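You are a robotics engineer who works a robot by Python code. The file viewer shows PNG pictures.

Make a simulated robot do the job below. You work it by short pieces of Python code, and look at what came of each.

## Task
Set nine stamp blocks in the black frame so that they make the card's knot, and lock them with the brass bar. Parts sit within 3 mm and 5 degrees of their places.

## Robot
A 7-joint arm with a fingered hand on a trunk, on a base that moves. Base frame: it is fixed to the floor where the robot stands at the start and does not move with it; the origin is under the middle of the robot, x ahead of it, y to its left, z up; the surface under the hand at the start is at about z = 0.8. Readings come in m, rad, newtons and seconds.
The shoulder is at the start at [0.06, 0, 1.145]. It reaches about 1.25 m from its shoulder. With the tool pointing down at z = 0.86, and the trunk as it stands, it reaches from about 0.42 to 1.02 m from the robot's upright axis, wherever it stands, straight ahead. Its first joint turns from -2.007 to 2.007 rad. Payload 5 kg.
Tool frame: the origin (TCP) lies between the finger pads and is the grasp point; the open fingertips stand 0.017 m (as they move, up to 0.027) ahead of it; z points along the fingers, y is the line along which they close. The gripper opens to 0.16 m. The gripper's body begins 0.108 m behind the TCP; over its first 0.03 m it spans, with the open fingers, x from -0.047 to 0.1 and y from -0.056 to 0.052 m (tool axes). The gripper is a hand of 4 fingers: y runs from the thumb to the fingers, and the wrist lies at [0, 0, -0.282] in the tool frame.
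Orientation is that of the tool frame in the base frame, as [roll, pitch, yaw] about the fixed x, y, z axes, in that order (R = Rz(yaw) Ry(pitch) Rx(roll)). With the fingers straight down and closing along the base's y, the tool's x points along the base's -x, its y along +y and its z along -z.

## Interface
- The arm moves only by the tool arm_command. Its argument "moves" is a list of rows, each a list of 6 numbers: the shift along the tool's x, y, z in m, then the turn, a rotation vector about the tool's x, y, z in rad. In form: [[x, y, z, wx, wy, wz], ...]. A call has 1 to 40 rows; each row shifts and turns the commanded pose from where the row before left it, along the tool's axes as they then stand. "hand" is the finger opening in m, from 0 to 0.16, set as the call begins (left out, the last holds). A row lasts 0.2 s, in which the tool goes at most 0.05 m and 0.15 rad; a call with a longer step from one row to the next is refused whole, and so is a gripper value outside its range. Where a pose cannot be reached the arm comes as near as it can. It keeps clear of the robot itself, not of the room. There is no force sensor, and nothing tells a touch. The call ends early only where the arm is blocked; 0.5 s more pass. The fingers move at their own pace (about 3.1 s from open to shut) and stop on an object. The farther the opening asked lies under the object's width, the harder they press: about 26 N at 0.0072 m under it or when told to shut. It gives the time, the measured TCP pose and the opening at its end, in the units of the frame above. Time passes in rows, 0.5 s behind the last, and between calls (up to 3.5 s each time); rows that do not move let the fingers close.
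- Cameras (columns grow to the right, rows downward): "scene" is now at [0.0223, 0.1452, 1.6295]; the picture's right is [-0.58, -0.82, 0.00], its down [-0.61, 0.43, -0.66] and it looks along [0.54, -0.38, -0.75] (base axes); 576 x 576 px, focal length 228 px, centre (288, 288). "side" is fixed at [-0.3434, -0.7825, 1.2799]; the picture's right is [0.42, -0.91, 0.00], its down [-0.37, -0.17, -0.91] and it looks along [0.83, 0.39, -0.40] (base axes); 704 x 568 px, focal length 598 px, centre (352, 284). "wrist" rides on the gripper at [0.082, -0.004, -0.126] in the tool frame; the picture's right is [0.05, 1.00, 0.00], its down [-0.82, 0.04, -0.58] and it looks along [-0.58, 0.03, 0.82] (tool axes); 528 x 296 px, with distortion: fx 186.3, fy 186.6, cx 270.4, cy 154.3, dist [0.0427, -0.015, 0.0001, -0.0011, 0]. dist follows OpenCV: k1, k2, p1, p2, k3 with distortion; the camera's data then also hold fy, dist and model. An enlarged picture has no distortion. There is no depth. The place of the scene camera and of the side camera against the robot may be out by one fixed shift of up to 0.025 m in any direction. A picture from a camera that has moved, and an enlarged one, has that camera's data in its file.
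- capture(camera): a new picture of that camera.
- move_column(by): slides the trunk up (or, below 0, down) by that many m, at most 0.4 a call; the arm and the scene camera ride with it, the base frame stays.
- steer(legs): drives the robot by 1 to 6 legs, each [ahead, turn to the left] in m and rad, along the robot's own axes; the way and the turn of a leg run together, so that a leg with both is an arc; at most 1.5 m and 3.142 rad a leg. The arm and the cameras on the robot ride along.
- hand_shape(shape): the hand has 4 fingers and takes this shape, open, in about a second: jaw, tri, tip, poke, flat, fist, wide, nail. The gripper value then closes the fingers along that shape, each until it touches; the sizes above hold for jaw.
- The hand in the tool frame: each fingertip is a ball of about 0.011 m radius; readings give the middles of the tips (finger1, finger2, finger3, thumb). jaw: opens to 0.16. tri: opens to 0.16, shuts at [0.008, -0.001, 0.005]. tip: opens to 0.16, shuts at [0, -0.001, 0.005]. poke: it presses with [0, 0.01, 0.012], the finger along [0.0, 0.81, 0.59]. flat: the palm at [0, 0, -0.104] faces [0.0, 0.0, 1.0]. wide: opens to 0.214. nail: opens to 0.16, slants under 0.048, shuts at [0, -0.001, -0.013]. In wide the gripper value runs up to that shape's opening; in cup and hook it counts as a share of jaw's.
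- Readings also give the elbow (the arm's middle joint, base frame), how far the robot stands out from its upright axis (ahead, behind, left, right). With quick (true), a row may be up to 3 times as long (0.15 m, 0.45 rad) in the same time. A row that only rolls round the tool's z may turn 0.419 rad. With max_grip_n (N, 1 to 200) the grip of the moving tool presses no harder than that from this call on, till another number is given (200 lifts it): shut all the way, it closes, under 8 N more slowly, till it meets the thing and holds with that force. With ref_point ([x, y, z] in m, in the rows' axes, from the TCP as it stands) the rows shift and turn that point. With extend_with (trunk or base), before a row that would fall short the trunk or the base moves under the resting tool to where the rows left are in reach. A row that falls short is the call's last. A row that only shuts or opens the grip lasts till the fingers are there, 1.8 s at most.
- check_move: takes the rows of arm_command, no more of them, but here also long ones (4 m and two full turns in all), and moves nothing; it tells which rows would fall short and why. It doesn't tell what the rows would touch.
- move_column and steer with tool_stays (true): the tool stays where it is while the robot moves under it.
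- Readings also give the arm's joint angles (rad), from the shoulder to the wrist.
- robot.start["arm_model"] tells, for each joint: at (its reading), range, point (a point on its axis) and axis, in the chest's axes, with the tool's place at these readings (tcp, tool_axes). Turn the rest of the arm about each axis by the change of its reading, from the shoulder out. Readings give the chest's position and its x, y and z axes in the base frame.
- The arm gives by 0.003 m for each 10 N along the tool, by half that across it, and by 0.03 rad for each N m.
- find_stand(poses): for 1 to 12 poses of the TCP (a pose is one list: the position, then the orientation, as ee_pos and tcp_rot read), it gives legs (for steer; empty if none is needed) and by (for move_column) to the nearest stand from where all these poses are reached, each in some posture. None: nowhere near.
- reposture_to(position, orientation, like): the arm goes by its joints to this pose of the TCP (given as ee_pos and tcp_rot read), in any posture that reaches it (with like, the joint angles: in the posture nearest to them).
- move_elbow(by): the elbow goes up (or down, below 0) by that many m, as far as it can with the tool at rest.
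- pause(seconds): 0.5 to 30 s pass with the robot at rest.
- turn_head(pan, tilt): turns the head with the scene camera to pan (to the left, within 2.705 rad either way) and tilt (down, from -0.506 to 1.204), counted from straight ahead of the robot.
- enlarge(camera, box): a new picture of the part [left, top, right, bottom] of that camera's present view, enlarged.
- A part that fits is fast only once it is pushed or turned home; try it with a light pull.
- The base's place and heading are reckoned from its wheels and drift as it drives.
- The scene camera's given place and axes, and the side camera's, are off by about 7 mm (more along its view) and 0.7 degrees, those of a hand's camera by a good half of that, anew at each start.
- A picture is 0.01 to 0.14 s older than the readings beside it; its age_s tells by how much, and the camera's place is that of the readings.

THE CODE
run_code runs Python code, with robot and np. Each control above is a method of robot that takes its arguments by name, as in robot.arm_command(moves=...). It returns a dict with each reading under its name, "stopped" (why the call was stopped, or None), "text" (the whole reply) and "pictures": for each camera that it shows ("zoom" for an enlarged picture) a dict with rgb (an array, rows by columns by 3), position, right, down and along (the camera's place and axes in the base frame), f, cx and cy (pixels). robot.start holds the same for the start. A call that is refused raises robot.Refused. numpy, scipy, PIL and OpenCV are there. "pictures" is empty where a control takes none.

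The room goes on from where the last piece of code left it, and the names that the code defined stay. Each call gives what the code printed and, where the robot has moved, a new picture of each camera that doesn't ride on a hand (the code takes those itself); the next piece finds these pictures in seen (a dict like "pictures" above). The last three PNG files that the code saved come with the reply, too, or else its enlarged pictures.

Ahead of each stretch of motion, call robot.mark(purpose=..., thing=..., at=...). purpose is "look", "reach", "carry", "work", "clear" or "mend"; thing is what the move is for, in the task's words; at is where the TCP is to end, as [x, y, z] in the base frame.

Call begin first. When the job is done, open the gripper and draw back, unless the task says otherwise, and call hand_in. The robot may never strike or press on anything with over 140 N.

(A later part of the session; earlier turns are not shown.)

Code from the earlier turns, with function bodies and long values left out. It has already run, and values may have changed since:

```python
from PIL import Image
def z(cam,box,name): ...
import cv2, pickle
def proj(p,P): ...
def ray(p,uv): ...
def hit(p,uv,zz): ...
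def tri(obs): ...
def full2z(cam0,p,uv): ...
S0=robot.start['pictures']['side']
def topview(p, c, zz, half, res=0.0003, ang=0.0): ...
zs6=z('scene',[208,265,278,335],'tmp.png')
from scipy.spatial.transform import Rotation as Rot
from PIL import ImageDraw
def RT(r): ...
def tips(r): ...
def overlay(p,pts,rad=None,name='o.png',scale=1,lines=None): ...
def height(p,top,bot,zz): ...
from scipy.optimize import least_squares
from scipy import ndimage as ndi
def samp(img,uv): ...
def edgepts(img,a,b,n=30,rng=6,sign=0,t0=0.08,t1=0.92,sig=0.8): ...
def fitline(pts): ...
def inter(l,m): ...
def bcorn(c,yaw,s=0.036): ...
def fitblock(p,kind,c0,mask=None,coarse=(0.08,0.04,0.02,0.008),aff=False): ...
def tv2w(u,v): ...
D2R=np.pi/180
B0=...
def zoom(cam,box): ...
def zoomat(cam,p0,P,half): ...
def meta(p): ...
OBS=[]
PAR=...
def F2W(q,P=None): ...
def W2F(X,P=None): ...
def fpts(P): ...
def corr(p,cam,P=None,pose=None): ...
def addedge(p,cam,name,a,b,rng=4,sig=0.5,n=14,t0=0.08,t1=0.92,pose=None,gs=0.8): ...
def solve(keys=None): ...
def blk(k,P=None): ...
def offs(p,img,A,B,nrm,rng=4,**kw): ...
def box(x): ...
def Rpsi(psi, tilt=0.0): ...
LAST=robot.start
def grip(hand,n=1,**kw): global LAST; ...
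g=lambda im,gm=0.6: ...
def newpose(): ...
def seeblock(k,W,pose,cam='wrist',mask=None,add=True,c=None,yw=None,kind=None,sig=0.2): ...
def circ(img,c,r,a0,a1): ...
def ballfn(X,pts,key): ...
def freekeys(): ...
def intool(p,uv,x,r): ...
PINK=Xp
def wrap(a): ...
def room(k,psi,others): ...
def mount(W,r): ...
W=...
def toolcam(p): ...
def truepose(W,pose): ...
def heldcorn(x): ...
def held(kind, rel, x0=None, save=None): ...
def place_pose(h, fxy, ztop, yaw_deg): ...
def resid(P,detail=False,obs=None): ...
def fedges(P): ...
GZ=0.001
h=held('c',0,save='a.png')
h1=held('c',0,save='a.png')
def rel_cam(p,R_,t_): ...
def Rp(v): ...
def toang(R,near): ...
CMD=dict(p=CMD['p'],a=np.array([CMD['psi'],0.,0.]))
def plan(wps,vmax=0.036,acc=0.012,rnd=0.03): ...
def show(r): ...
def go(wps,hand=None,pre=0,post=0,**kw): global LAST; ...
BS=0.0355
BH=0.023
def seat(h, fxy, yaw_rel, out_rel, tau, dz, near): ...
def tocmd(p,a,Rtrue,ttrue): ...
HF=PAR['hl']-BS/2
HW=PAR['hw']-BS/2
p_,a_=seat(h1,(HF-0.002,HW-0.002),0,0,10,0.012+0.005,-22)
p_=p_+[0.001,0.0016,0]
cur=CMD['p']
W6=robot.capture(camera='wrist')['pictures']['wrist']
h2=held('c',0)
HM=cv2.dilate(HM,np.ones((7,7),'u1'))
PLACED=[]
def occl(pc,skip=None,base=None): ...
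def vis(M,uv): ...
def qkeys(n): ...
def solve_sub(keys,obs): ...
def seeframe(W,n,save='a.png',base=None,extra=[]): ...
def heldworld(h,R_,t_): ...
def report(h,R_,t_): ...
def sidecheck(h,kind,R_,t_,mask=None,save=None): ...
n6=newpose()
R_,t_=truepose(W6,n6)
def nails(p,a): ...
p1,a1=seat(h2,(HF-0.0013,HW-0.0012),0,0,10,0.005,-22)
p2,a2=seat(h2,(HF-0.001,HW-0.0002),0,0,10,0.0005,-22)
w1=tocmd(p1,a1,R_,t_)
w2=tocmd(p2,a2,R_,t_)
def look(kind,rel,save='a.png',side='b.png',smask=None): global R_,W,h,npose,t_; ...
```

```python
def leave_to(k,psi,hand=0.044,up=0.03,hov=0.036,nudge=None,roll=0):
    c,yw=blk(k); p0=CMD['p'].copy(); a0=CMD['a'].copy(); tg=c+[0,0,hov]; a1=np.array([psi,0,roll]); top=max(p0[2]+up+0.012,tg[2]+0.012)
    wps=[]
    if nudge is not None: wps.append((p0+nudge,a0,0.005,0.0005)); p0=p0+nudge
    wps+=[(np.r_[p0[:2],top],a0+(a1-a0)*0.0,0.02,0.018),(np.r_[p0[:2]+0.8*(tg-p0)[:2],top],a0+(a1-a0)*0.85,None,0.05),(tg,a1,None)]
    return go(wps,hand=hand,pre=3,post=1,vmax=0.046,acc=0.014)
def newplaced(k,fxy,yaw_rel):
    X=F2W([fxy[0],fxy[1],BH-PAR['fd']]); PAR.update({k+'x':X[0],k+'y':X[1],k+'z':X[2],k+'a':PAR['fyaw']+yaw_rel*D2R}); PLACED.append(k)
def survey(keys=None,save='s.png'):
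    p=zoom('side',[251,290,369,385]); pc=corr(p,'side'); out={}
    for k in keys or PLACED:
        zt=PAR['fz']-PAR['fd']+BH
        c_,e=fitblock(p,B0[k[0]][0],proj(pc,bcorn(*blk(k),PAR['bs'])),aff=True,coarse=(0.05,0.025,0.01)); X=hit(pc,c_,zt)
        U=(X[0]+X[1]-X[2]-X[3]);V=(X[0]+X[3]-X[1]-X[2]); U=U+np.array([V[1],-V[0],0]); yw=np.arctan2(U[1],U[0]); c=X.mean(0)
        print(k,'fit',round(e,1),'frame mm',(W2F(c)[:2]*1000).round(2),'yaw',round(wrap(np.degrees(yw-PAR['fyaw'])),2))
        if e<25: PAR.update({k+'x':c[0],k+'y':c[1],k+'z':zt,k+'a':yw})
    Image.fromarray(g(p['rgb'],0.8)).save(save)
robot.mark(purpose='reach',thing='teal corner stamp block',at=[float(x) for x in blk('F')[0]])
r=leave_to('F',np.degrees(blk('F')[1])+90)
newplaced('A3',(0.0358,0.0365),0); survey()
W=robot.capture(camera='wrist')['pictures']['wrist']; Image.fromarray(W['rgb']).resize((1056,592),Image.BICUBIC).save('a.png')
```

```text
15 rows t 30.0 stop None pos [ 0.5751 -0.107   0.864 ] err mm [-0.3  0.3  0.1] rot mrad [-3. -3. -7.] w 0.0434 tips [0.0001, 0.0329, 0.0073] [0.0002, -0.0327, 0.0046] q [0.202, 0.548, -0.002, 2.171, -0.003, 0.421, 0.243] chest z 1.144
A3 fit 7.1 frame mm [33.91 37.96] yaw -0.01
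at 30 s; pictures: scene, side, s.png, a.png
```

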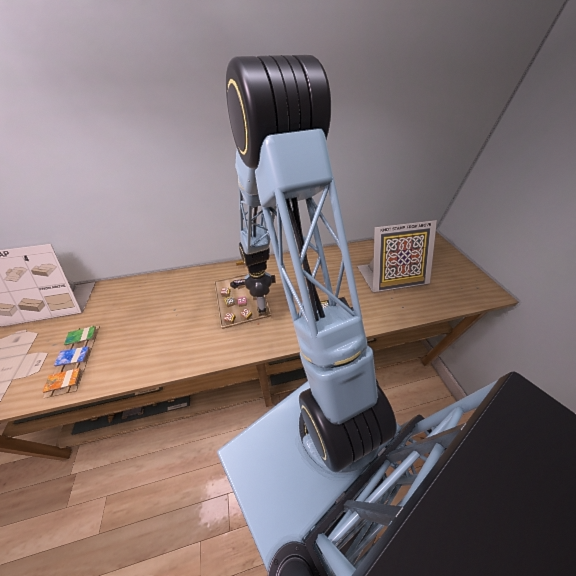

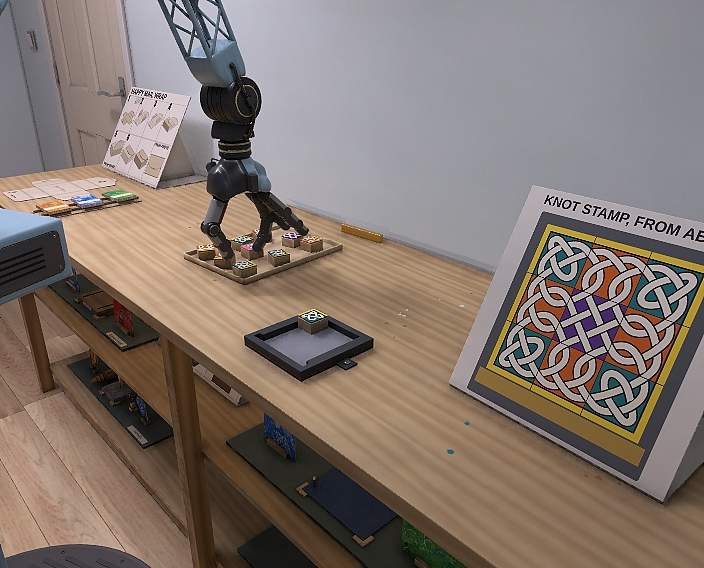

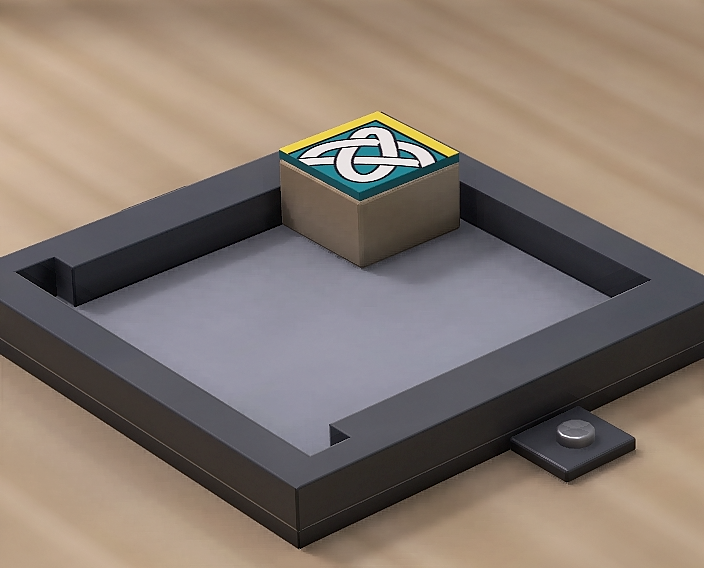

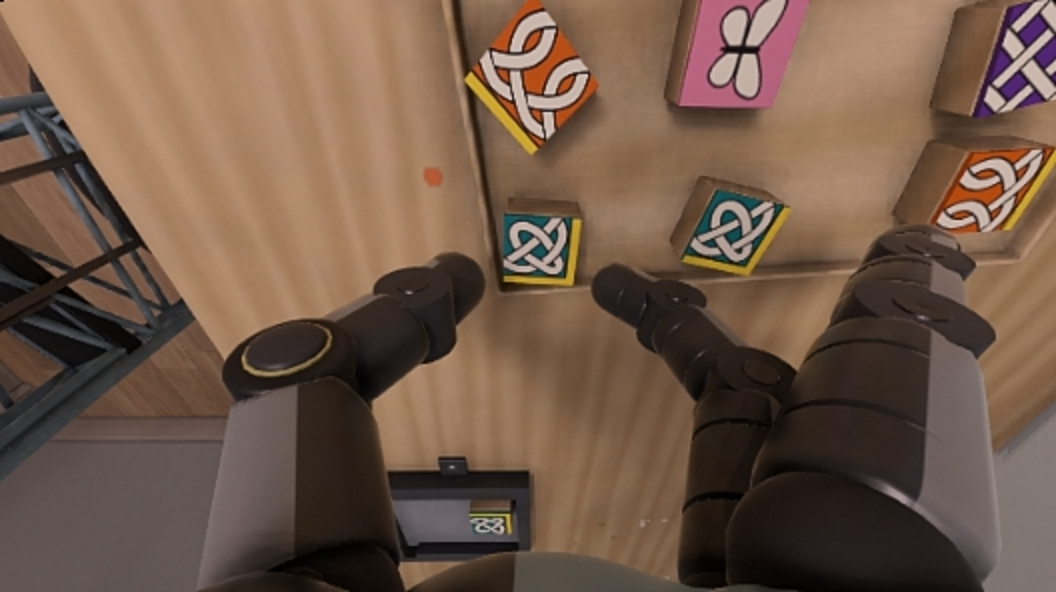

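```python
p=zoom('side',[240,290,380,403]); pc=corr(p,'side'); print(meta(p)); FE=fedges(PAR); img=p['rgb'].astype(float)
for k,(t0,t1) in dict(oL=(0.4,0.9),oF=(0.45,0.9),oR=(.1,.9),oN=(.1,.9),iR=(.25,.9),iN=(.1,.9),bF=(.4,.75),bL=(.4,.9)).items():
    a,b=proj(pc,F2W(FE[k])); d=(b-a)/np.linalg.norm(b-a); pts=edgepts(img,a,b,12,5,t0=t0,t1=t1); print(k,np.median((pts[:,:2]-a)@np.array([-d[1],d[0]])).round(2),end='; ')
C=bcorn(*blk('A3'),PAR['bs']); c_,e=fitblock(p,'c',proj(pc,C),aff=True); X=hit(pc,c_,blk('A3')[0][2]); print(e,W2F(X)*1000)
overlay(pc,[],name='a.png',scale=2,lines=[F2W(e) for e in FE.values()]+[np.vstack([C,C[:1]]),np.vstack([C,C[:1]])-[0,0,BH]])
```

```text
{'position': array([-0.3434, -0.7825,  1.2799]), 'right': array([ 0.4225, -0.9063,  0.    ]), 'down': array([-0.3663, -0.1708, -0.9147]), 'along': array([ 0.829 ,  0.3865, -0.4041]), 'f': 3004.8, 'cx': 563.1, 'cy': -30.2, 'age_s': 0.031}
oL -0.16; oF 0.02; oR 0.14; oN 0.07; iR -0.31; iN -0.01; bF -0.03; bL -0.22; 9.241815907128824 [[51.70769598 55.73820068 11.04133777]
 [51.730883   20.10707202 11.04133777]
 [16.1079062  20.13457494 11.04133777]
 [16.08471918 55.7657036  11.04133777]]
at 30 s; pictures: a.png
```

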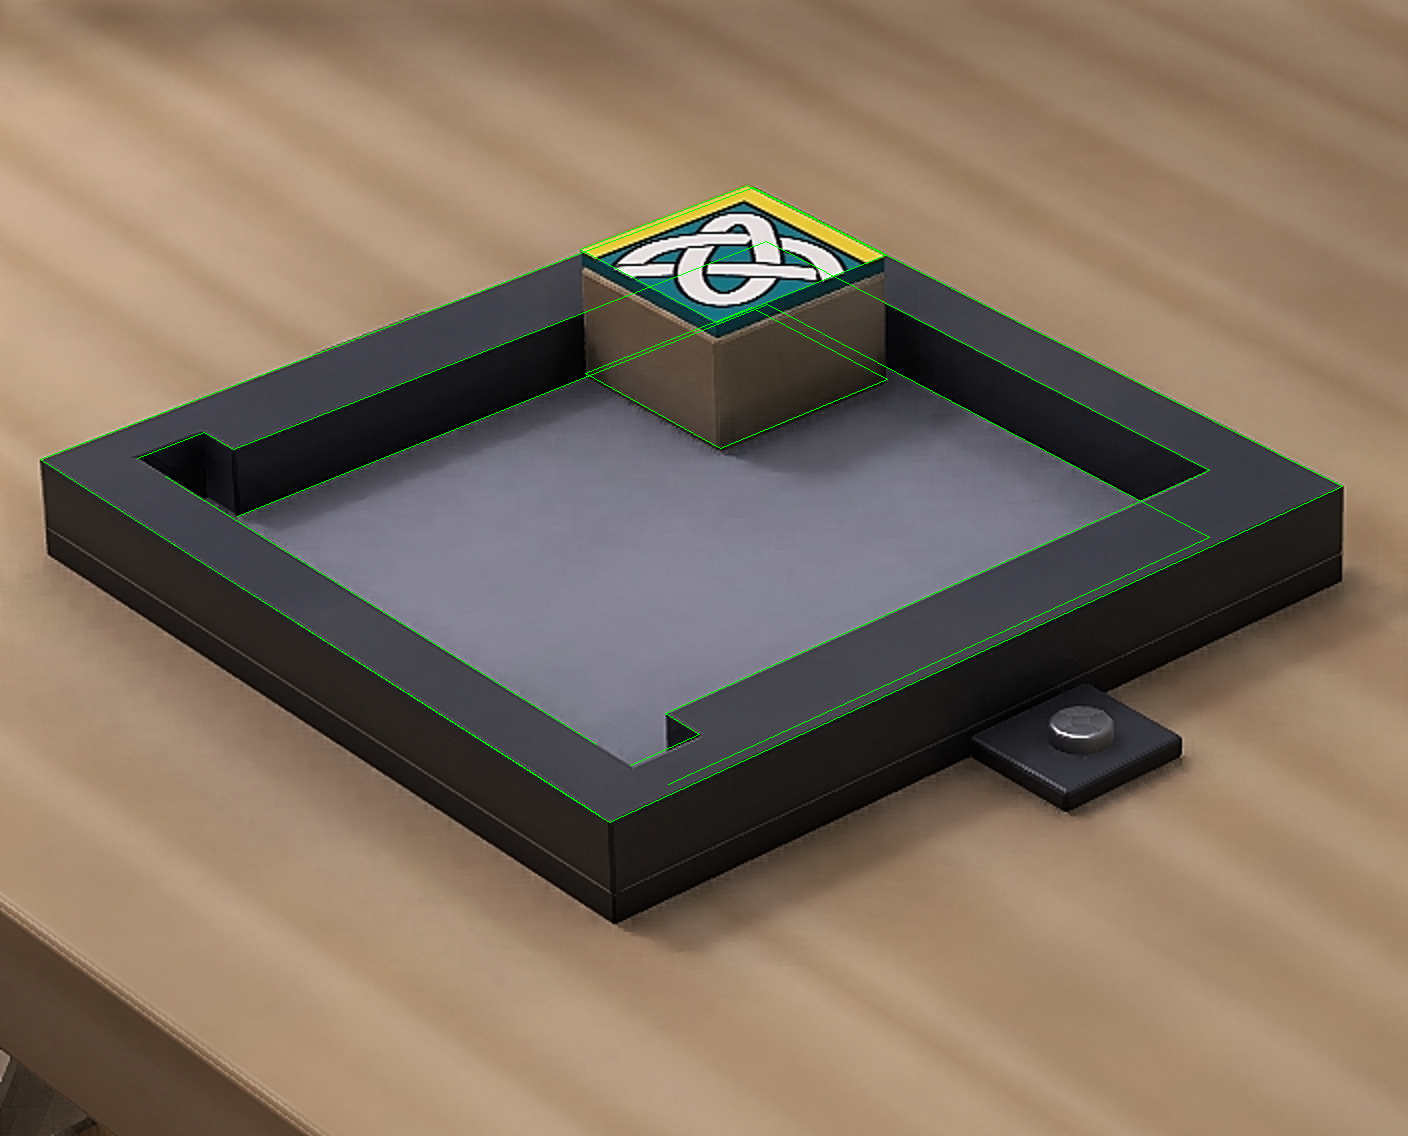

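```python
def seetray(keys,save=None):
    global W,R_,t_,npose
    W=robot.capture(camera='wrist')['pictures']['wrist']; npose=newpose(); n0=len(OBS)
    for k in keys:
        p,c_,e=seeblock(k,W,npose); print(k,round(e,1),end='; ')
        if e>22: OBS.pop()
        if save and k==keys[0]: Image.fromarray(p['rgb']).save(save)
    solve_sub(qkeys(npose),OBS[n0:]); R_,t_=truepose(W,npose)
    print('res',[np.abs(proj(corr(o['p'],'wrist',pose=npose),bcorn(*blk(o['k']),PAR['bs']))-o['uv']).max().round(1) for o in OBS[n0:]],'true-cmd',((t_-CMD['p'])*1000).round(1))
seetray('FEG')
zr=zoom('wrist',[215,75,335,152]); Image.fromarray(g(zr['rgb'])).resize((1056,592),Image.BICUBIC).save('a.png')
zr2=zoom('side',[215,250,275,298]); Image.fromarray(g(zr2['rgb'],0.8)).save('b.png')
```

```text
F 8.0; E 3.4; G 7.4; res [np.float64(0.2), np.float64(0.1), np.float64(0.3)] true-cmd [-0.9 -0.5 -0.2]
at 30 s; pictures: a.png, b.png
```

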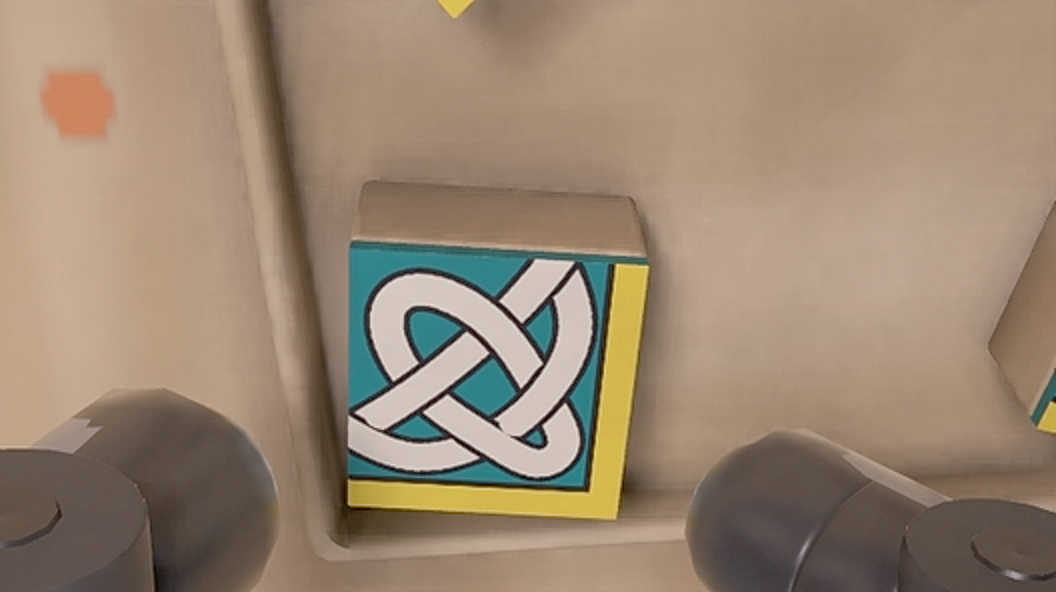

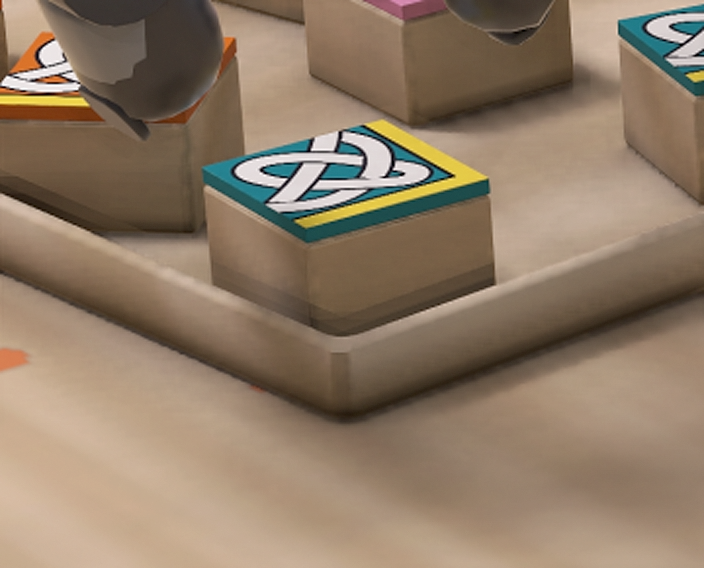

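```python
pw=corr(zr,'wrist',pose=npose); ps=corr(zr2,'side')
X,e=tri([(pw,np.array([346,546])/2),(ps,np.array([340,337]))]); print(X,e,'under block top',PAR['bz']-X[2])
RZ=X[2]
ti=hit(ps,[[0,192],[320,329],[360,332],[704,207]],RZ); to=hit(pw,np.array([[216,0],[314,540]])/2,RZ)
c,yw=blk('F'); Rf=Rp([np.degrees(yw)+90,0,0])
print('rim inner',(Rf.inv().apply(ti-c)*1000).round(1),'outer',(Rf.inv().apply(to-c)*1000).round(1))
pc=corr(zs6,'scene'); TR=hit(pc,[[114,513],[518,407],[402,58],[55,134]],RZ); print(TR,(Rf.inv().apply(TR-c)*1000).round(1))
def tipmodel(op):
    d=(op-0.0355)/2+0.0001
    f0=np.array([0,0.01775+d+0.0105,0.0058]); t0=np.array([0,-0.01775-d-0.013,0.0043])
    return dict(f=[(f0+s*np.array([0,0.0185,-0.0185]),0.011) for s in np.linspace(0,1,8)]+[(f0+[x,0.001,0.012],0.001) for x in(-.005,0,.005)],
                t=[(t0+s*np.array([0,-0.0104,-0.0223]),0.013) for s in np.linspace(0,1,8)]+[(t0+[x,-0.004,0.0127],0.001) for x in(-.005,0,.005)])
def boxd(X,c,yw,half):
    q=Rot.from_euler('z',-yw).apply(X-c); return np.linalg.norm(np.maximum(np.abs(q)-half,0))
def clear(p,a,op,others,rim=True):
    out={}
    for nm,L in tipmodel(op).items():
        best=(1,None)
        for q,rr in L:
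            X=p+Rp(a).apply(q)
            for o in others:
                if o=='pink': c=PINK.mean(0); d=PINK[0]-PINK[3]; yw=np.arctan2(d[1],d[0])
                else: c,yw=blk(o)
                best=min(best,(boxd(X,c-[0,0,BH/2],yw,[BS/2,BS/2,BH/2])-rr,o))
            if rim:
                for i in range(4):
                    A,B=TR[i],TR[(i+1)%4]; d=B-A
                    best=min(best,(boxd(X,(A+B)/2-[0,0,0.005],np.arctan2(d[1],d[0]),[np.linalg.norm(d)/2,0.002,0.005])-rr,'rim'))
        out[nm]=(round(float(best[0])*1000,1),best[1])
    return out
left=list('BCDEFGHP')+['pink']
for k,ps_ in[('F',90),('B',180),('H',0),('G',270),('C',0),('E',180),('D',0),('P',0)]:
    left.remove(k); c,yw=blk(k); psi=wrap(np.degrees(yw)+ps_)
    print(k,round(psi),[clear(c+[0,0,gz],[psi,0,0],op,left) for gz,op in((0.0015,0.044),(0.0015,0.032),(0.0025,0.032))])
```

```text
[ 0.54312548 -0.12822034  0.81376916] [array([-2.9, -1.5]), array([ 5.5, -1.6])] under block top 0.014088573424208217
rim inner [[ 61.4 -34.5  14.1]
 [-27.8 -21.9  14.1]
 [-33.1 -17.4  14.1]
 [-22.2  57.1  14.1]] outer [[ 41.1 -34.3  14.1]
 [-32.6 -23.8  14.1]]
[[ 0.60280074  0.07094839  0.81376916]
 [ 0.53859824 -0.12818916  0.81376916]
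 [ 0.79998575 -0.21359823  0.81376916]
 [ 0.86443208 -0.01349065  0.81376916]] [[172.5 -52.6  14.1]
 [-34.8 -24.1  14.1]
 [  1.5 248.5  14.1]
 [209.8 219.8  14.1]]
F -26 [{'f': (12.3, 'G'), 't': (-1.0, 'rim')}, {'f': (16.6, 'rim'), 't': (-1.7, 'rim')}, {'f': (17.0, 'rim'), 't': (-0.7, 'rim')}]
B 52 [{'f': (2.4, 'rim'), 't': (18.2, 'P')}, {'f': (6.4, 'rim'), 't': (20.1, 'C')}, {'f': (7.2, 'rim'), 't': (20.2, 'C')}]
H -19 [{'f': (6.6, 'rim'), 't': (19.8, 'P')}, {'f': (10.9, 'rim'), 't': (18.4, 'P')}, {'f': (11.6, 'rim'), 't': (18.4, 'P')}]
G 145 [{'f': (30.7, 'rim'), 't': (10.5, 'rim')}, {'f': (29.0, 'rim'), 't': (12.1, 'rim')}, {'f': (29.3, 'rim'), 't': (12.5, 'rim')}]
C -10 [{'f': (34.8, 'rim'), 't': (16.7, 'pink')}, {'f': (35.6, 'rim'), 't': (17.2, 'pink')}, {'f': (35.8, 'rim'), 't': (17.3, 'pink')}]
E 21 [{'f': (13.4, 'pink'), 't': (-1.6, 'rim')}, {'f': (16.4, 'pink'), 't': (-1.0, 'rim')}, {'f': (16.9, 'pink'), 't': (-1.0, 'rim')}]
D -136 [{'f': (7.3, 'rim'), 't': (-1.0, 'rim')}, {'f': (9.8, 'rim'), 't': (2.5, 'rim')}, {'f': (10.3, 'rim'), 't': (3.2, 'rim')}]
P -7 [{'f': (14.3, 'rim'), 't': (39.2, 'pink')}, {'f': (18.5, 'rim'), 't': (44.6, 'pink')}, {'f': (19.2, 'rim'), 't': (45.0, 'pink')}]
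at 30 s; pictures: none, as the robot has not moved
```

```python
def pick(k,rel,gz,kind,roll=0,yoff=0.0,force=8):
    # rel = template yaw - psi
    global h,GZ
    c,yw=blk(k); psi=CMD['a'][0]+wrap(np.degrees(yw)-rel-CMD['a'][0]); a=np.array([psi,0,roll]); GZ=gz
    p=c-Rp(a).apply([0,yoff,gz]); p,a=tocmd(p,a,R_,t_)
    go([(p+[0,0,0.02],a,0.014),(p,a,0.009)],rnd=0.008)
    h=held(kind,rel)
    if abs(h[0])>0.003 or abs(h[1]-yoff)>0.0025 or abs(h[2]-gz)>0.0008: print('NOT CLOSING'); return False
    grip(0.0,max_grip_n=force); h=held(kind,rel,save='a.png'); return True
pick('F',-90,0.0023,'c')
zr2=zoom('side',[205,240,275,296]); Image.fromarray(g(zr2['rgb'],0.8)).save('b.png')
```

```text
4 rows t 31.2 stop None pos [ 0.5753 -0.1066  0.8307] err mm [-1.   0.2  0.4] rot mrad [-3. -2. -3.] w 0.0434 tips [0.0001, 0.0329, 0.0073] [0.0002, -0.0327, 0.0046] q [0.199, 0.613, -0.005, 2.168, 0.0, 0.361, 0.248] chest z 1.144
held: fit 7.6 res 0.13 centre mm [0.77 0.29 2.54] rot deg [-0.03  0.17 -0.13]
t 32.5 stop None pos [ 0.5751 -0.1065  0.8309] err mm [-1.2  0.3  0.6] rot mrad [-3. -2. -3.] w 0.032 tips [-0.0005, 0.0253, 0.0057] [0.0002, -0.0286, 0.0043] q [0.201, 0.613, -0.003, 2.168, 0.0, 0.36, 0.248] chest z 1.144
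held: fit 7.6 res 0.13 centre mm [ 0.81 -0.97  2.25] rot deg [-0.88  0.18 -0.1 ]
at 33 s; pictures: scene, side, a.png, b.png
```

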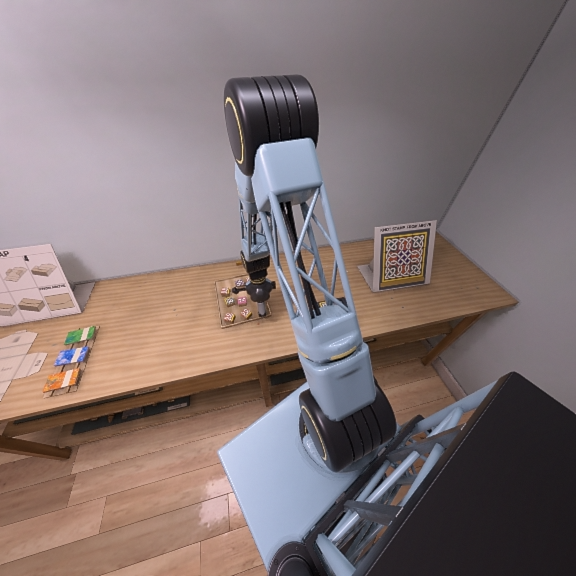

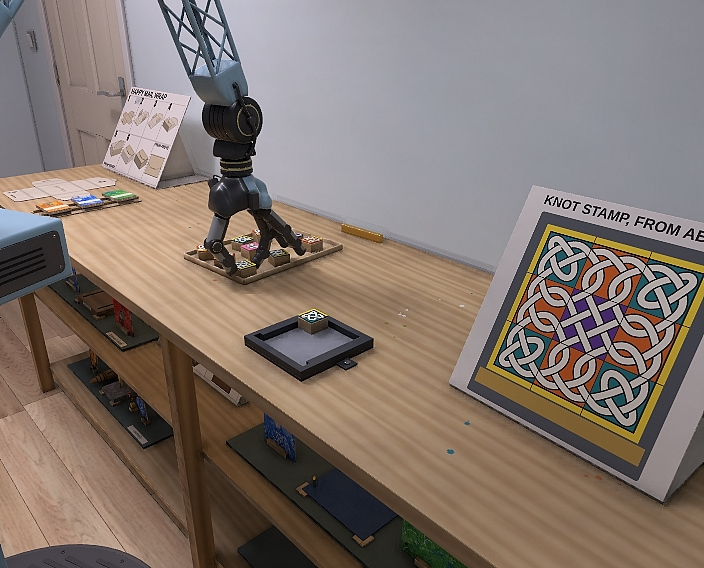

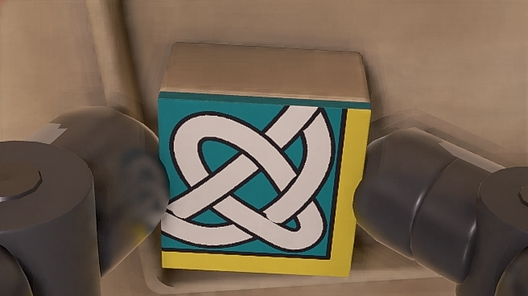

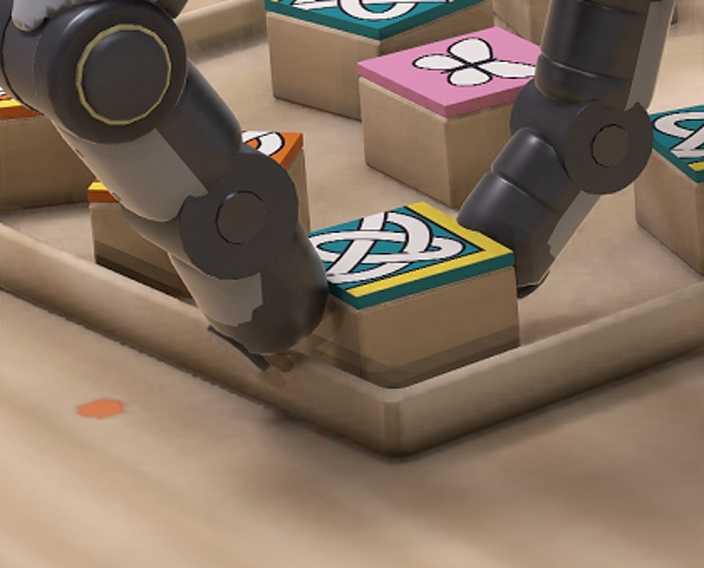

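```python
def carry(fxy,yaw_rel,out_rel,tau,dz,psi_near,thing,zb=0.835,vmax=0.032,off=(0.001,0.001,0.0005)):
    p,a=seat(h,fxy,yaw_rel,out_rel,tau,dz,psi_near); p=p+off; p0=CMD['p'].copy(); a0=CMD['a'].copy()
    top=max(zb+BH+h[2]+0.003,p[2]+0.006)
    robot.mark(purpose='carry',thing=thing,at=[float(x) for x in p-[0,0,dz]])
    return go([(np.r_[p0[:2],top],a0,0.014,0.012),(np.r_[p[:2],top],a,None,0.02),(p,a,0.012)],vmax=vmax,acc=0.009,post=1)
r=carry((HF-0.002,-HW+0.002),-90,0,9,0.017,-22,'teal corner stamp block')
look('c',-90)
```

```text
17 rows t 36.1 stop None pos [ 0.4035 -0.4057  0.8502] err mm [-1.2  0.  -0.2] rot mrad [ 0. -1. -3.] w 0.0321 tips [-0.0005, 0.0253, 0.0057] [0.0002, -0.0286, 0.0043] q [1.045, 0.555, 0.162, 2.241, -0.079, 0.229, -0.447] chest z 1.144
held: fit 9.1 res 0.18 centre mm [ 0.78 -0.84  2.3 ] rot deg [-0.87  0.17 -0.12]
zoom 1.8 oF:26/-0.17 oN:26/-0.05 iF:12/-0.33 iL:6/-0.42 iN:38/-0.01 bF:12/0.14 bN:35/0.07 q [np.float64(1.8), np.float64(-1.1), np.float64(0.2), np.float64(2.5), np.float64(4.2), np.float64(-4.1)]
blocks used [('A3', np.float64(4.1))]
true-cmd [-1.3  0.1 -0.1]
bottom corners in frame (mm; z over floor) [[51.3, -51.8, 22.9], [16.2, -51.8, 17.5], [16.2, -16.2, 17.5], [51.4, -16.2, 22.8]]
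nails [[58.7, -34.9, 29.9], [1.6, -34.7, 23.2]]
side check: fit 27.4 off (right, down) mm [1.16 0.07]
at 36 s; pictures: scene, side, a.png, b.png
```

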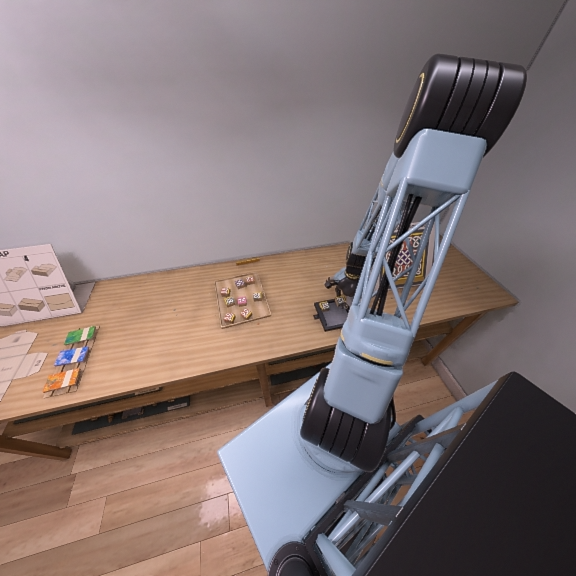

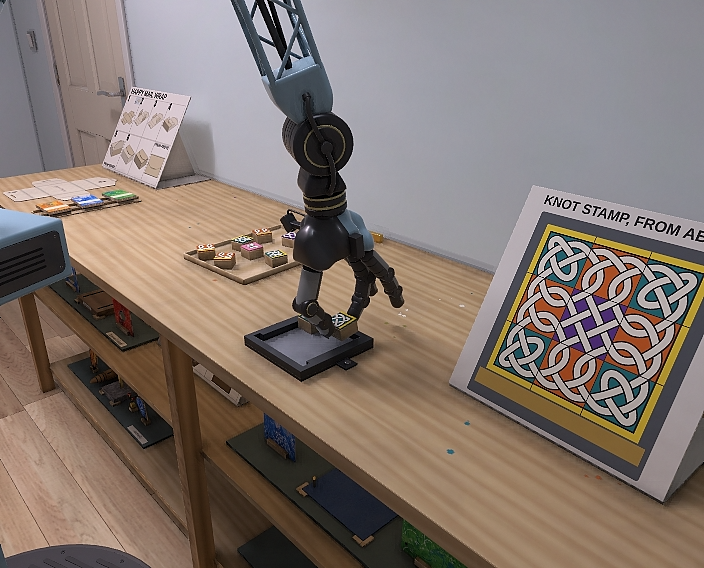

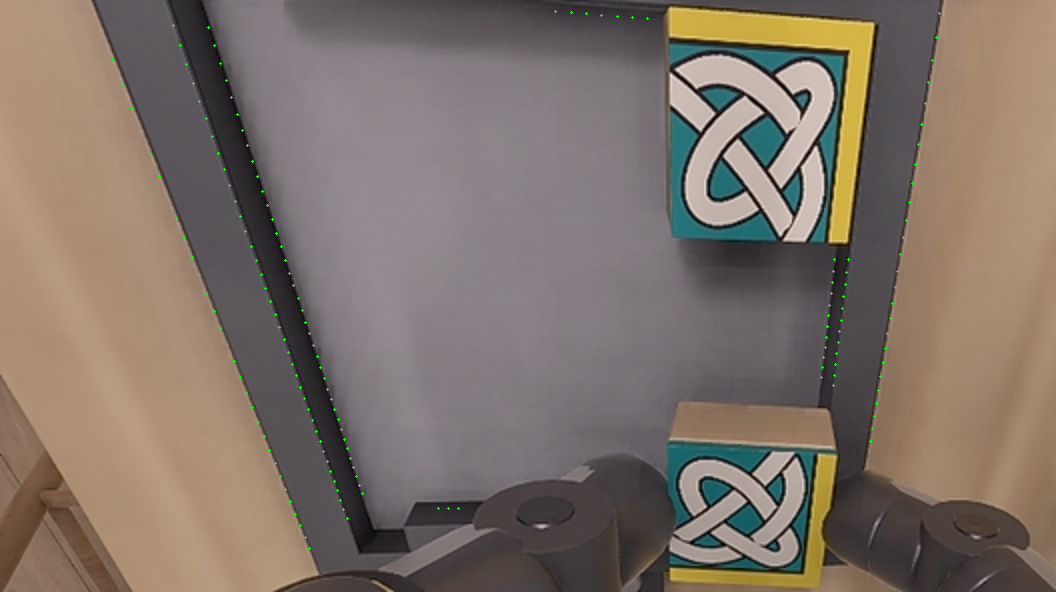

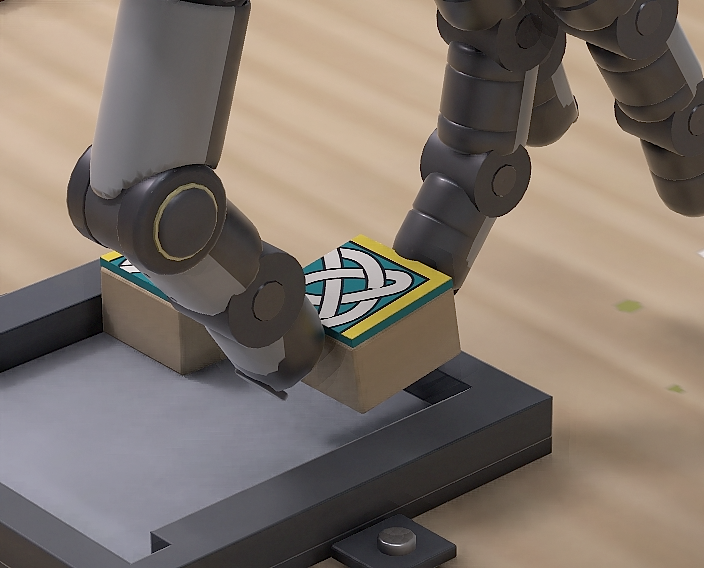

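```python
def heldobs(h,W,n,p,c_,cam='side',sig=0.4):
    Wm=meta(W); L=heldcorn(h); pt=toolcam(Wm); B=np.array([pt['right'],pt['down'],pt['along']]).T; Lc=(L-pt['position'])@B
    def fn(pp,P):
        pc=corr(Wm,'wrist',P,n); A=np.array([pc['right'],pc['down'],pc['along']]).T
        return (proj(pp,pc['position']+Lc@A.T)-c_).mean(0)*2
    return dict(cam=cam,p=meta(p),t='fn',k='held',fn=fn,sig=sig,pose=None,link=n)
# first block as the side camera saw it when alone (survey picture)
pS=dict(position=S0['position'],right=S0['right'],down=S0['down'],along=S0['along'],f=3004.8,cx=563.1,cy=-30.2)
OBS.append(dict(cam='side',p=pS,t='blk',k='A3',uv=proj(corr(pS,'side'),bcorn(*blk('A3'),PAR['bs'])),sig=0.2))
p,c_,e=sidecheck(h,'c',R_,t_); OBS.append(heldobs(h,W,npose,p,c_))
ob=[o for o in OBS if o.get('pose')==npose or o.get('link')==npose or o.get('k')=='A3']
solve_sub(qkeys(npose)+['A3x','A3y','A3z','A3a'],ob); resid(PAR,True,ob)
print('A3',(W2F(blk('A3')[0])+[0,0,PAR['fd']])*1000,np.degrees(PAR['A3a']-PAR['fyaw']))
R_,t_=truepose(W,npose); print('true-cmd',((t_-CMD['p'])*1000).round(1)); report(h,R_,t_);
```

```text
side check: fit 27.4 off (right, down) mm [1.16 0.07]
wrist edge oF 8 0.1 -0.07
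wrist edge oN 8 0.07 0.03
wrist edge iF 8 0.33 -0.33
wrist edge iL 8 0.52 -0.5
wrist edge iN 8 0.05 -0.04
wrist edge bF 8 0.05 0.02
wrist edge bN 8 0.15 0.06
wrist blk A3 8 1.49 1.27
side blk A3 None 0.18 -0.1
side fn held None 3.36 -2.23
A3 [33.86140925 38.02447274 22.98250782] -0.08183139461692072
true-cmd [-0.5 -0.1 -0.5]
bottom corners in frame (mm; z over floor) [[51.9, -51.8, 22.3], [16.7, -51.8, 17.3], [16.7, -16.2, 17.2], [51.9, -16.2, 22.1]]
at 36 s; pictures: 130_zoom.png
```

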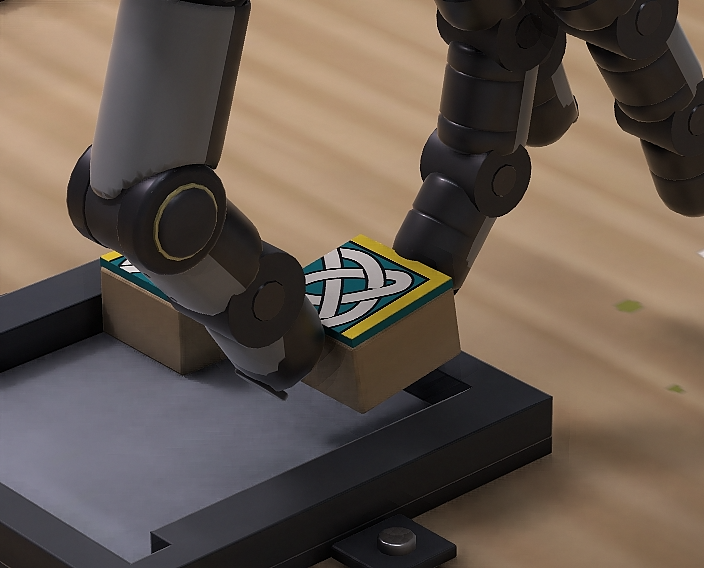

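```python
p=zoom('wrist',[225,0,335,62]); pc=corr({**p,'rgb':g(p['rgb'],0.6)},'wrist',pose=npose); C=bcorn(*blk('A3'),PAR['bs'])
overlay(pc,[],name='a.png',scale=2,lines=[F2W(fedges(PAR)[k]) for k in('iL','bL','iF','bF','oL')]+[np.vstack([C,C[:1]])])
print(W2F(pc['position']))
Image.fromarray(g(p['rgb'],0.6)).resize((1056,592),Image.BICUBIC).save('b.png')
p=zoom('scene',[305,288,360,335]); Image.fromarray(g(p['rgb'],0.7)).save('c.png')
```

```text
[0.01274524 0.05016772 0.15777087]
at 36 s; pictures: a.png, b.png, c.png
```

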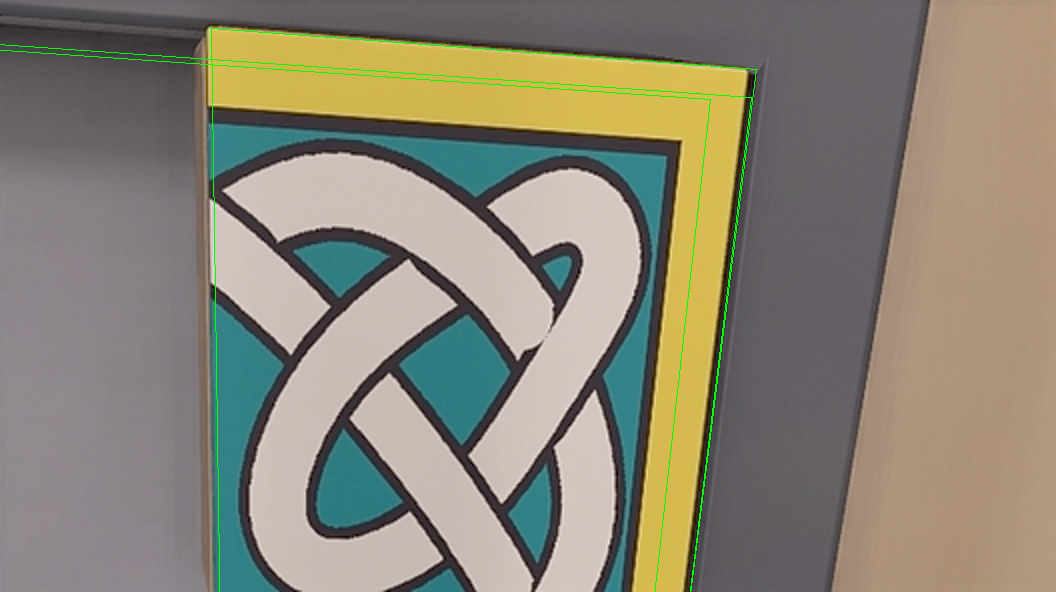

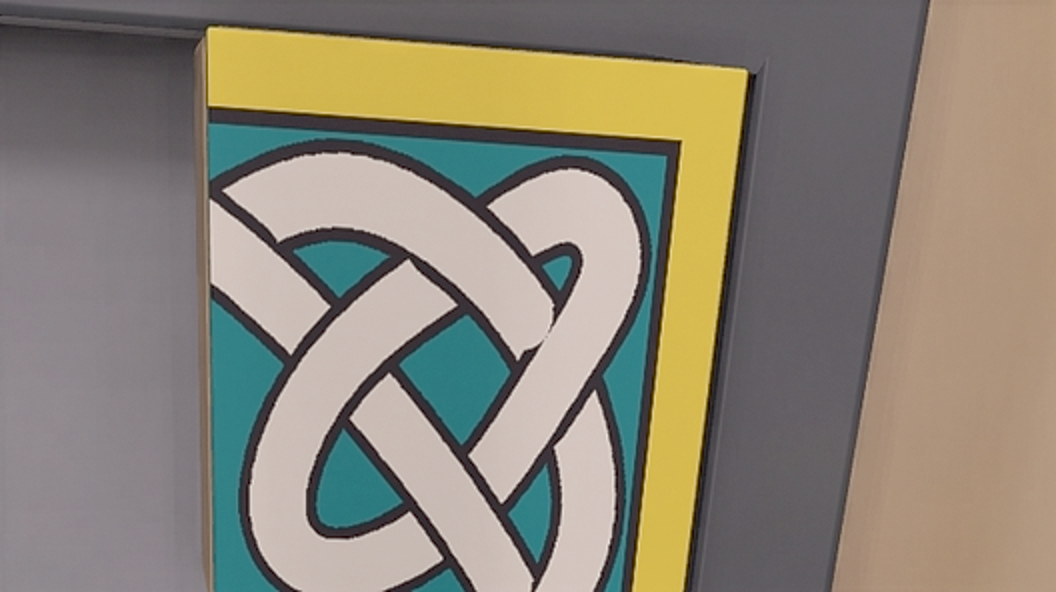

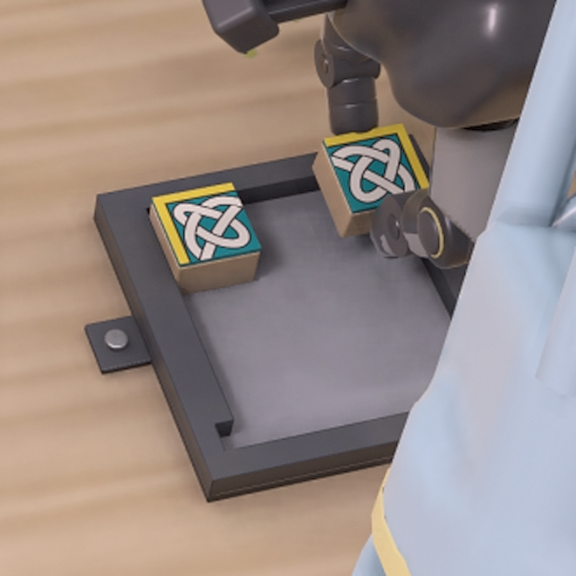

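```python
OBS[:]=[o for o in OBS if not(o.get('pose')==npose and o.get('k')=='iL')]
p=zoom('wrist',[225,0,335,62])
print(addedge(p,'wrist','bL',(5,12.5),(95,19),rng=2,sig=0.8,pose=npose))
p2=zoom('wrist',[175,95,285,157]); Image.fromarray(g(p2['rgb'],0.6)).resize((1056,592),Image.BICUBIC).save('b.png')
ob=[o for o in OBS if o.get('pose')==npose or o.get('link')==npose or o.get('k')=='A3']
for it in range(2): solve_sub(qkeys(npose)+['A3x','A3y','A3z','A3a'],ob)
resid(PAR,True,ob)
print('A3',(W2F(blk('A3')[0])+[0,0,PAR['fd']])*1000,np.degrees(PAR['A3a']-PAR['fyaw']))
R_,t_=truepose(W,npose); print('true-cmd',((t_-CMD['p'])*1000).round(1)); report(h,R_,t_);
overlay(corr({**p2,'rgb':g(p2['rgb'],0.6)},'wrist',pose=npose),[],name='a.png',scale=2,lines=[F2W(e) for e in fedges(PAR).values()])
```

```text
('bL', np.int64(14), np.float64(0.06), np.float64(17.7))
wrist edge oF 8 0.05 -0.05
wrist edge oN 8 0.07 -0.01
wrist edge iF 8 0.19 -0.19
wrist edge iN 8 0.05 0.04
wrist edge bF 8 0.03 0.0
wrist edge bN 8 0.15 0.03
wrist blk A3 8 0.32 0.17
side blk A3 None 0.1 -0.02
side fn held None 1.5 -0.75
wrist edge bL 8 0.14 -0.13
A3 [32.82015772 36.61883223 23.85684716] -0.05804120695350703
true-cmd [-1.9 -1.1  0.3]
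bottom corners in frame (mm; z over floor) [[51.4, -53.2, 23.4], [16.3, -53.3, 17.9], [16.2, -17.8, 17.8], [51.3, -17.6, 23.2]]
at 36 s; pictures: b.png, a.png
```

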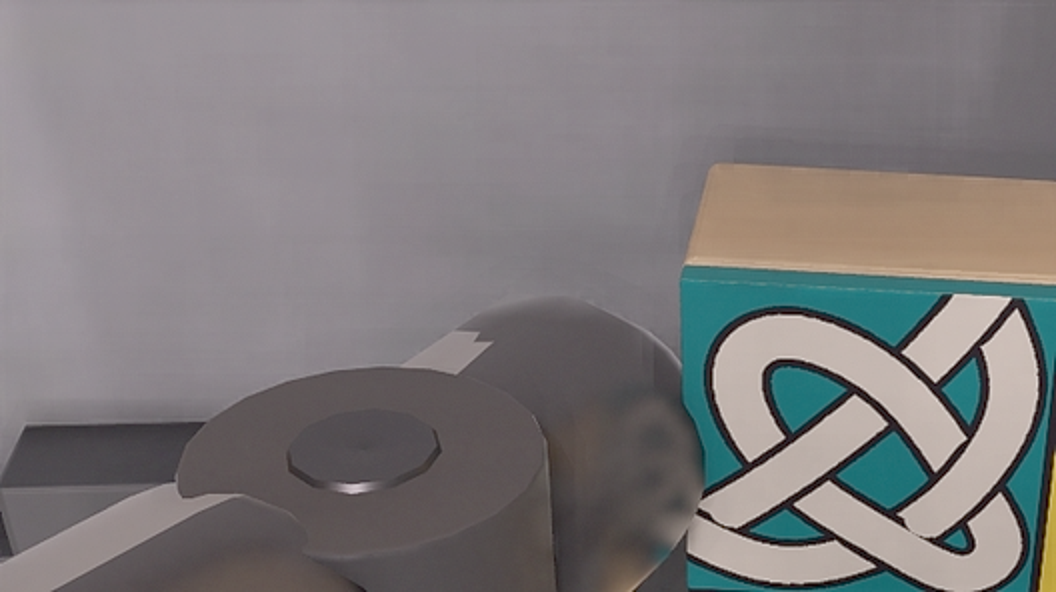

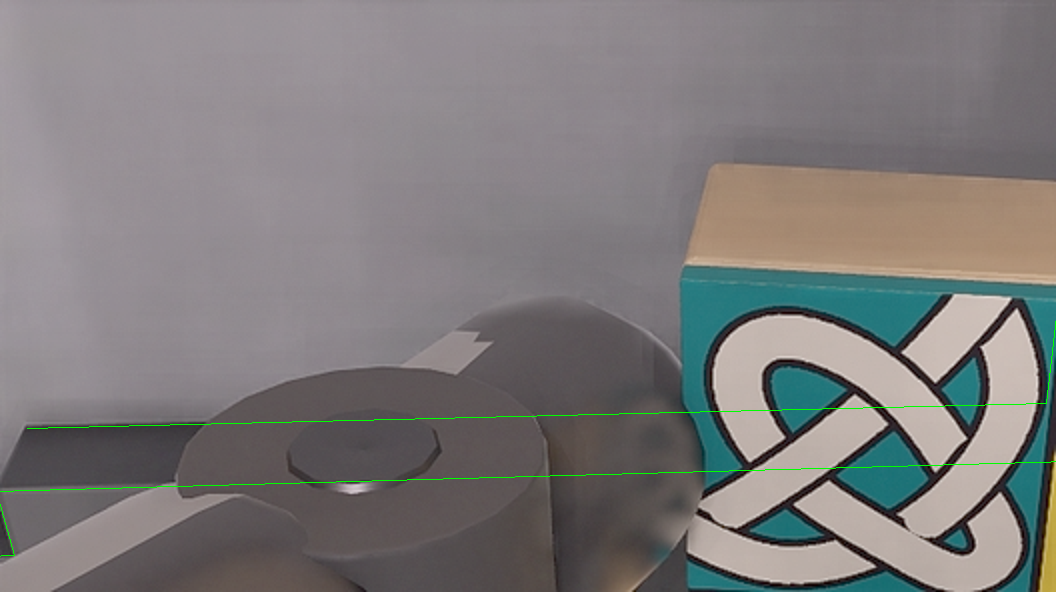

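```python
print(addedge(p2,'wrist','bR',(16,212.5),(95,211),rng=2,sig=0.6,pose=npose),addedge(p2,'wrist','iR',(3,244),(75,242),rng=2,sig=0.8,pose=npose))
ob=[o for o in OBS if o.get('pose')==npose or o.get('link')==npose or o.get('k')=='A3']
for it in range(2): solve_sub(qkeys(npose)+['A3x','A3y','A3z','A3a'],ob)
print('A3',(W2F(blk('A3')[0])+[0,0,PAR['fd']])*1000); BH=0.0238
R_,t_=truepose(W,npose); print('true-cmd',((t_-CMD['p'])*1000).round(1)); report(h,R_,t_)
def lower(f1,f2,yaw_rel,out_rel,tau,dz1,dz2,mid=None):
    near=CMD['a'][0]; p1,a1=seat(h,f1,yaw_rel,out_rel,tau,dz1,near); p2,a2=seat(h,f2,yaw_rel,out_rel,tau,dz2,near); print('nails at seat',nails(p2,a2))
    wps=[(*tocmd(p1,a1,R_,t_),0.007),(*tocmd(p2,a2,R_,t_),0.003)]
    if mid is not None: wps.insert(0,(*tocmd(*seat(h,f1,yaw_rel,out_rel,tau,mid,near),R_,t_),0.004))
    return go(wps,rnd=0.002)
OFF=[t_-CMD['p']]
r=lower((HF-0.0013,-HW+0.0012),(HF-0.001,-HW+0.0001),-90,0,7,0.005,0.0002)
def look(kind,rel,save='a.png',side='b.png',free=None,smask=None):
    global W,R_,t_,h,npose
    W=robot.capture(camera='wrist')['pictures']['wrist']; h=held(kind,rel); npose=newpose(); ex=[]
    for k in PLACED:
        pc=corr(W,'wrist'); C=bcorn(*blk(k),PAR['bs'])
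        def mask(Q): return vis(HM,proj(pc,C[0]+Q[:,:1]*(C[1]-C[0])+Q[:,1:]*(C[3]-C[0])))
        gq=np.stack(np.meshgrid(*[np.linspace(.03,.97,12)]*2),-1).reshape(-1,2)
        if mask(gq).mean()>0.8:
            p,c_,e=seeblock(k,W,npose,mask=mask,add=False)
            if e<22: ex.append(dict(cam='wrist',p=meta(p),t='blk',k=k,uv=c_,sig=0.4,pose=npose))
    ob=seeframe(W,npose,save=save,extra=ex); OBS.extend(ex); ob=ob+ex
    R_,t_=truepose(W,npose)
    if side:
        p,c_,e=sidecheck(h,kind,R_,t_,save=side,mask=smask)
        if e<32: OBS.append(heldobs(h,W,npose,p,c_,sig=0.6)); ob.append(OBS[-1]); solve_sub(qkeys(npose),ob); R_,t_=truepose(W,npose)
    if ex: print('blocks used',[(o['k'],float(np.abs(proj(corr(o['p'],'wrist',pose=npose),bcorn(*blk(o['k']),PAR['bs']))-o['uv']).max().round(1))) for o in ex])
    print('true-cmd',((t_-CMD['p'])*1000).round(1)); report(h,R_,t_); print('nails',nails(t_,toang(Rot.from_matrix(R_),CMD['a'][0])))
look('c',-90)
```

```text
('bR', np.int64(14), np.float64(0.08), np.float64(36.1)) ('iR', np.int64(14), np.float64(0.04), np.float64(20.0))
A3 [32.86335609 36.65599787 23.82813107]
true-cmd [-1.6 -1.2  0.3]
bottom corners in frame (mm; z over floor) [[51.7, -53.1, 22.5], [16.6, -53.3, 17.2], [16.4, -17.8, 16.9], [51.6, -17.6, 22.3]]
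nails at seat [[60.7, -37.7, 12.2], [3.4, -37.6, 7.1]]
4 rows t 37.3 stop None pos [ 0.4054 -0.409   0.8331] err mm [-0.8 -1.   0. ] rot mrad [ 0. -0.  1.] w 0.0321 tips [-0.0005, 0.0253, 0.0057] [0.0002, -0.0286, 0.0043] q [1.018, 0.597, 0.138, 2.211, -0.082, 0.243, -0.433] chest z 1.144
held: fit 9.1 res 0.18 centre mm [ 0.78 -0.84  2.3 ] rot deg [-0.88  0.38 -0.12]
zoom 1.7 oF:23/-0.12 oN:29/-0.03 oR:7/0.19 iF:10/-0.40 iN:37/0.02 bF:11/0.03 bN:37/0.05 q [np.float64(2.3), np.float64(-1.4), np.float64(0.8), np.float64(0.5), np.float64(1.1), np.float64(-1.1)]
side check: fit 27.8 off (right, down) mm [0.15 0.  ]
blocks used [('A3', 0.8)]
true-cmd [-0.6 -1.2  0.6]
bottom corners in frame (mm; z over floor) [[54.2, -54.1, 4.7], [18.9, -54.0, 0.4], [19.0, -18.4, 0.7], [54.3, -18.5, 5.0]]
nails [[61.7, -37.3, 12.6], [4.4, -37.1, 7.4]]
at 37 s; pictures: scene, side, a.png, b.png
```

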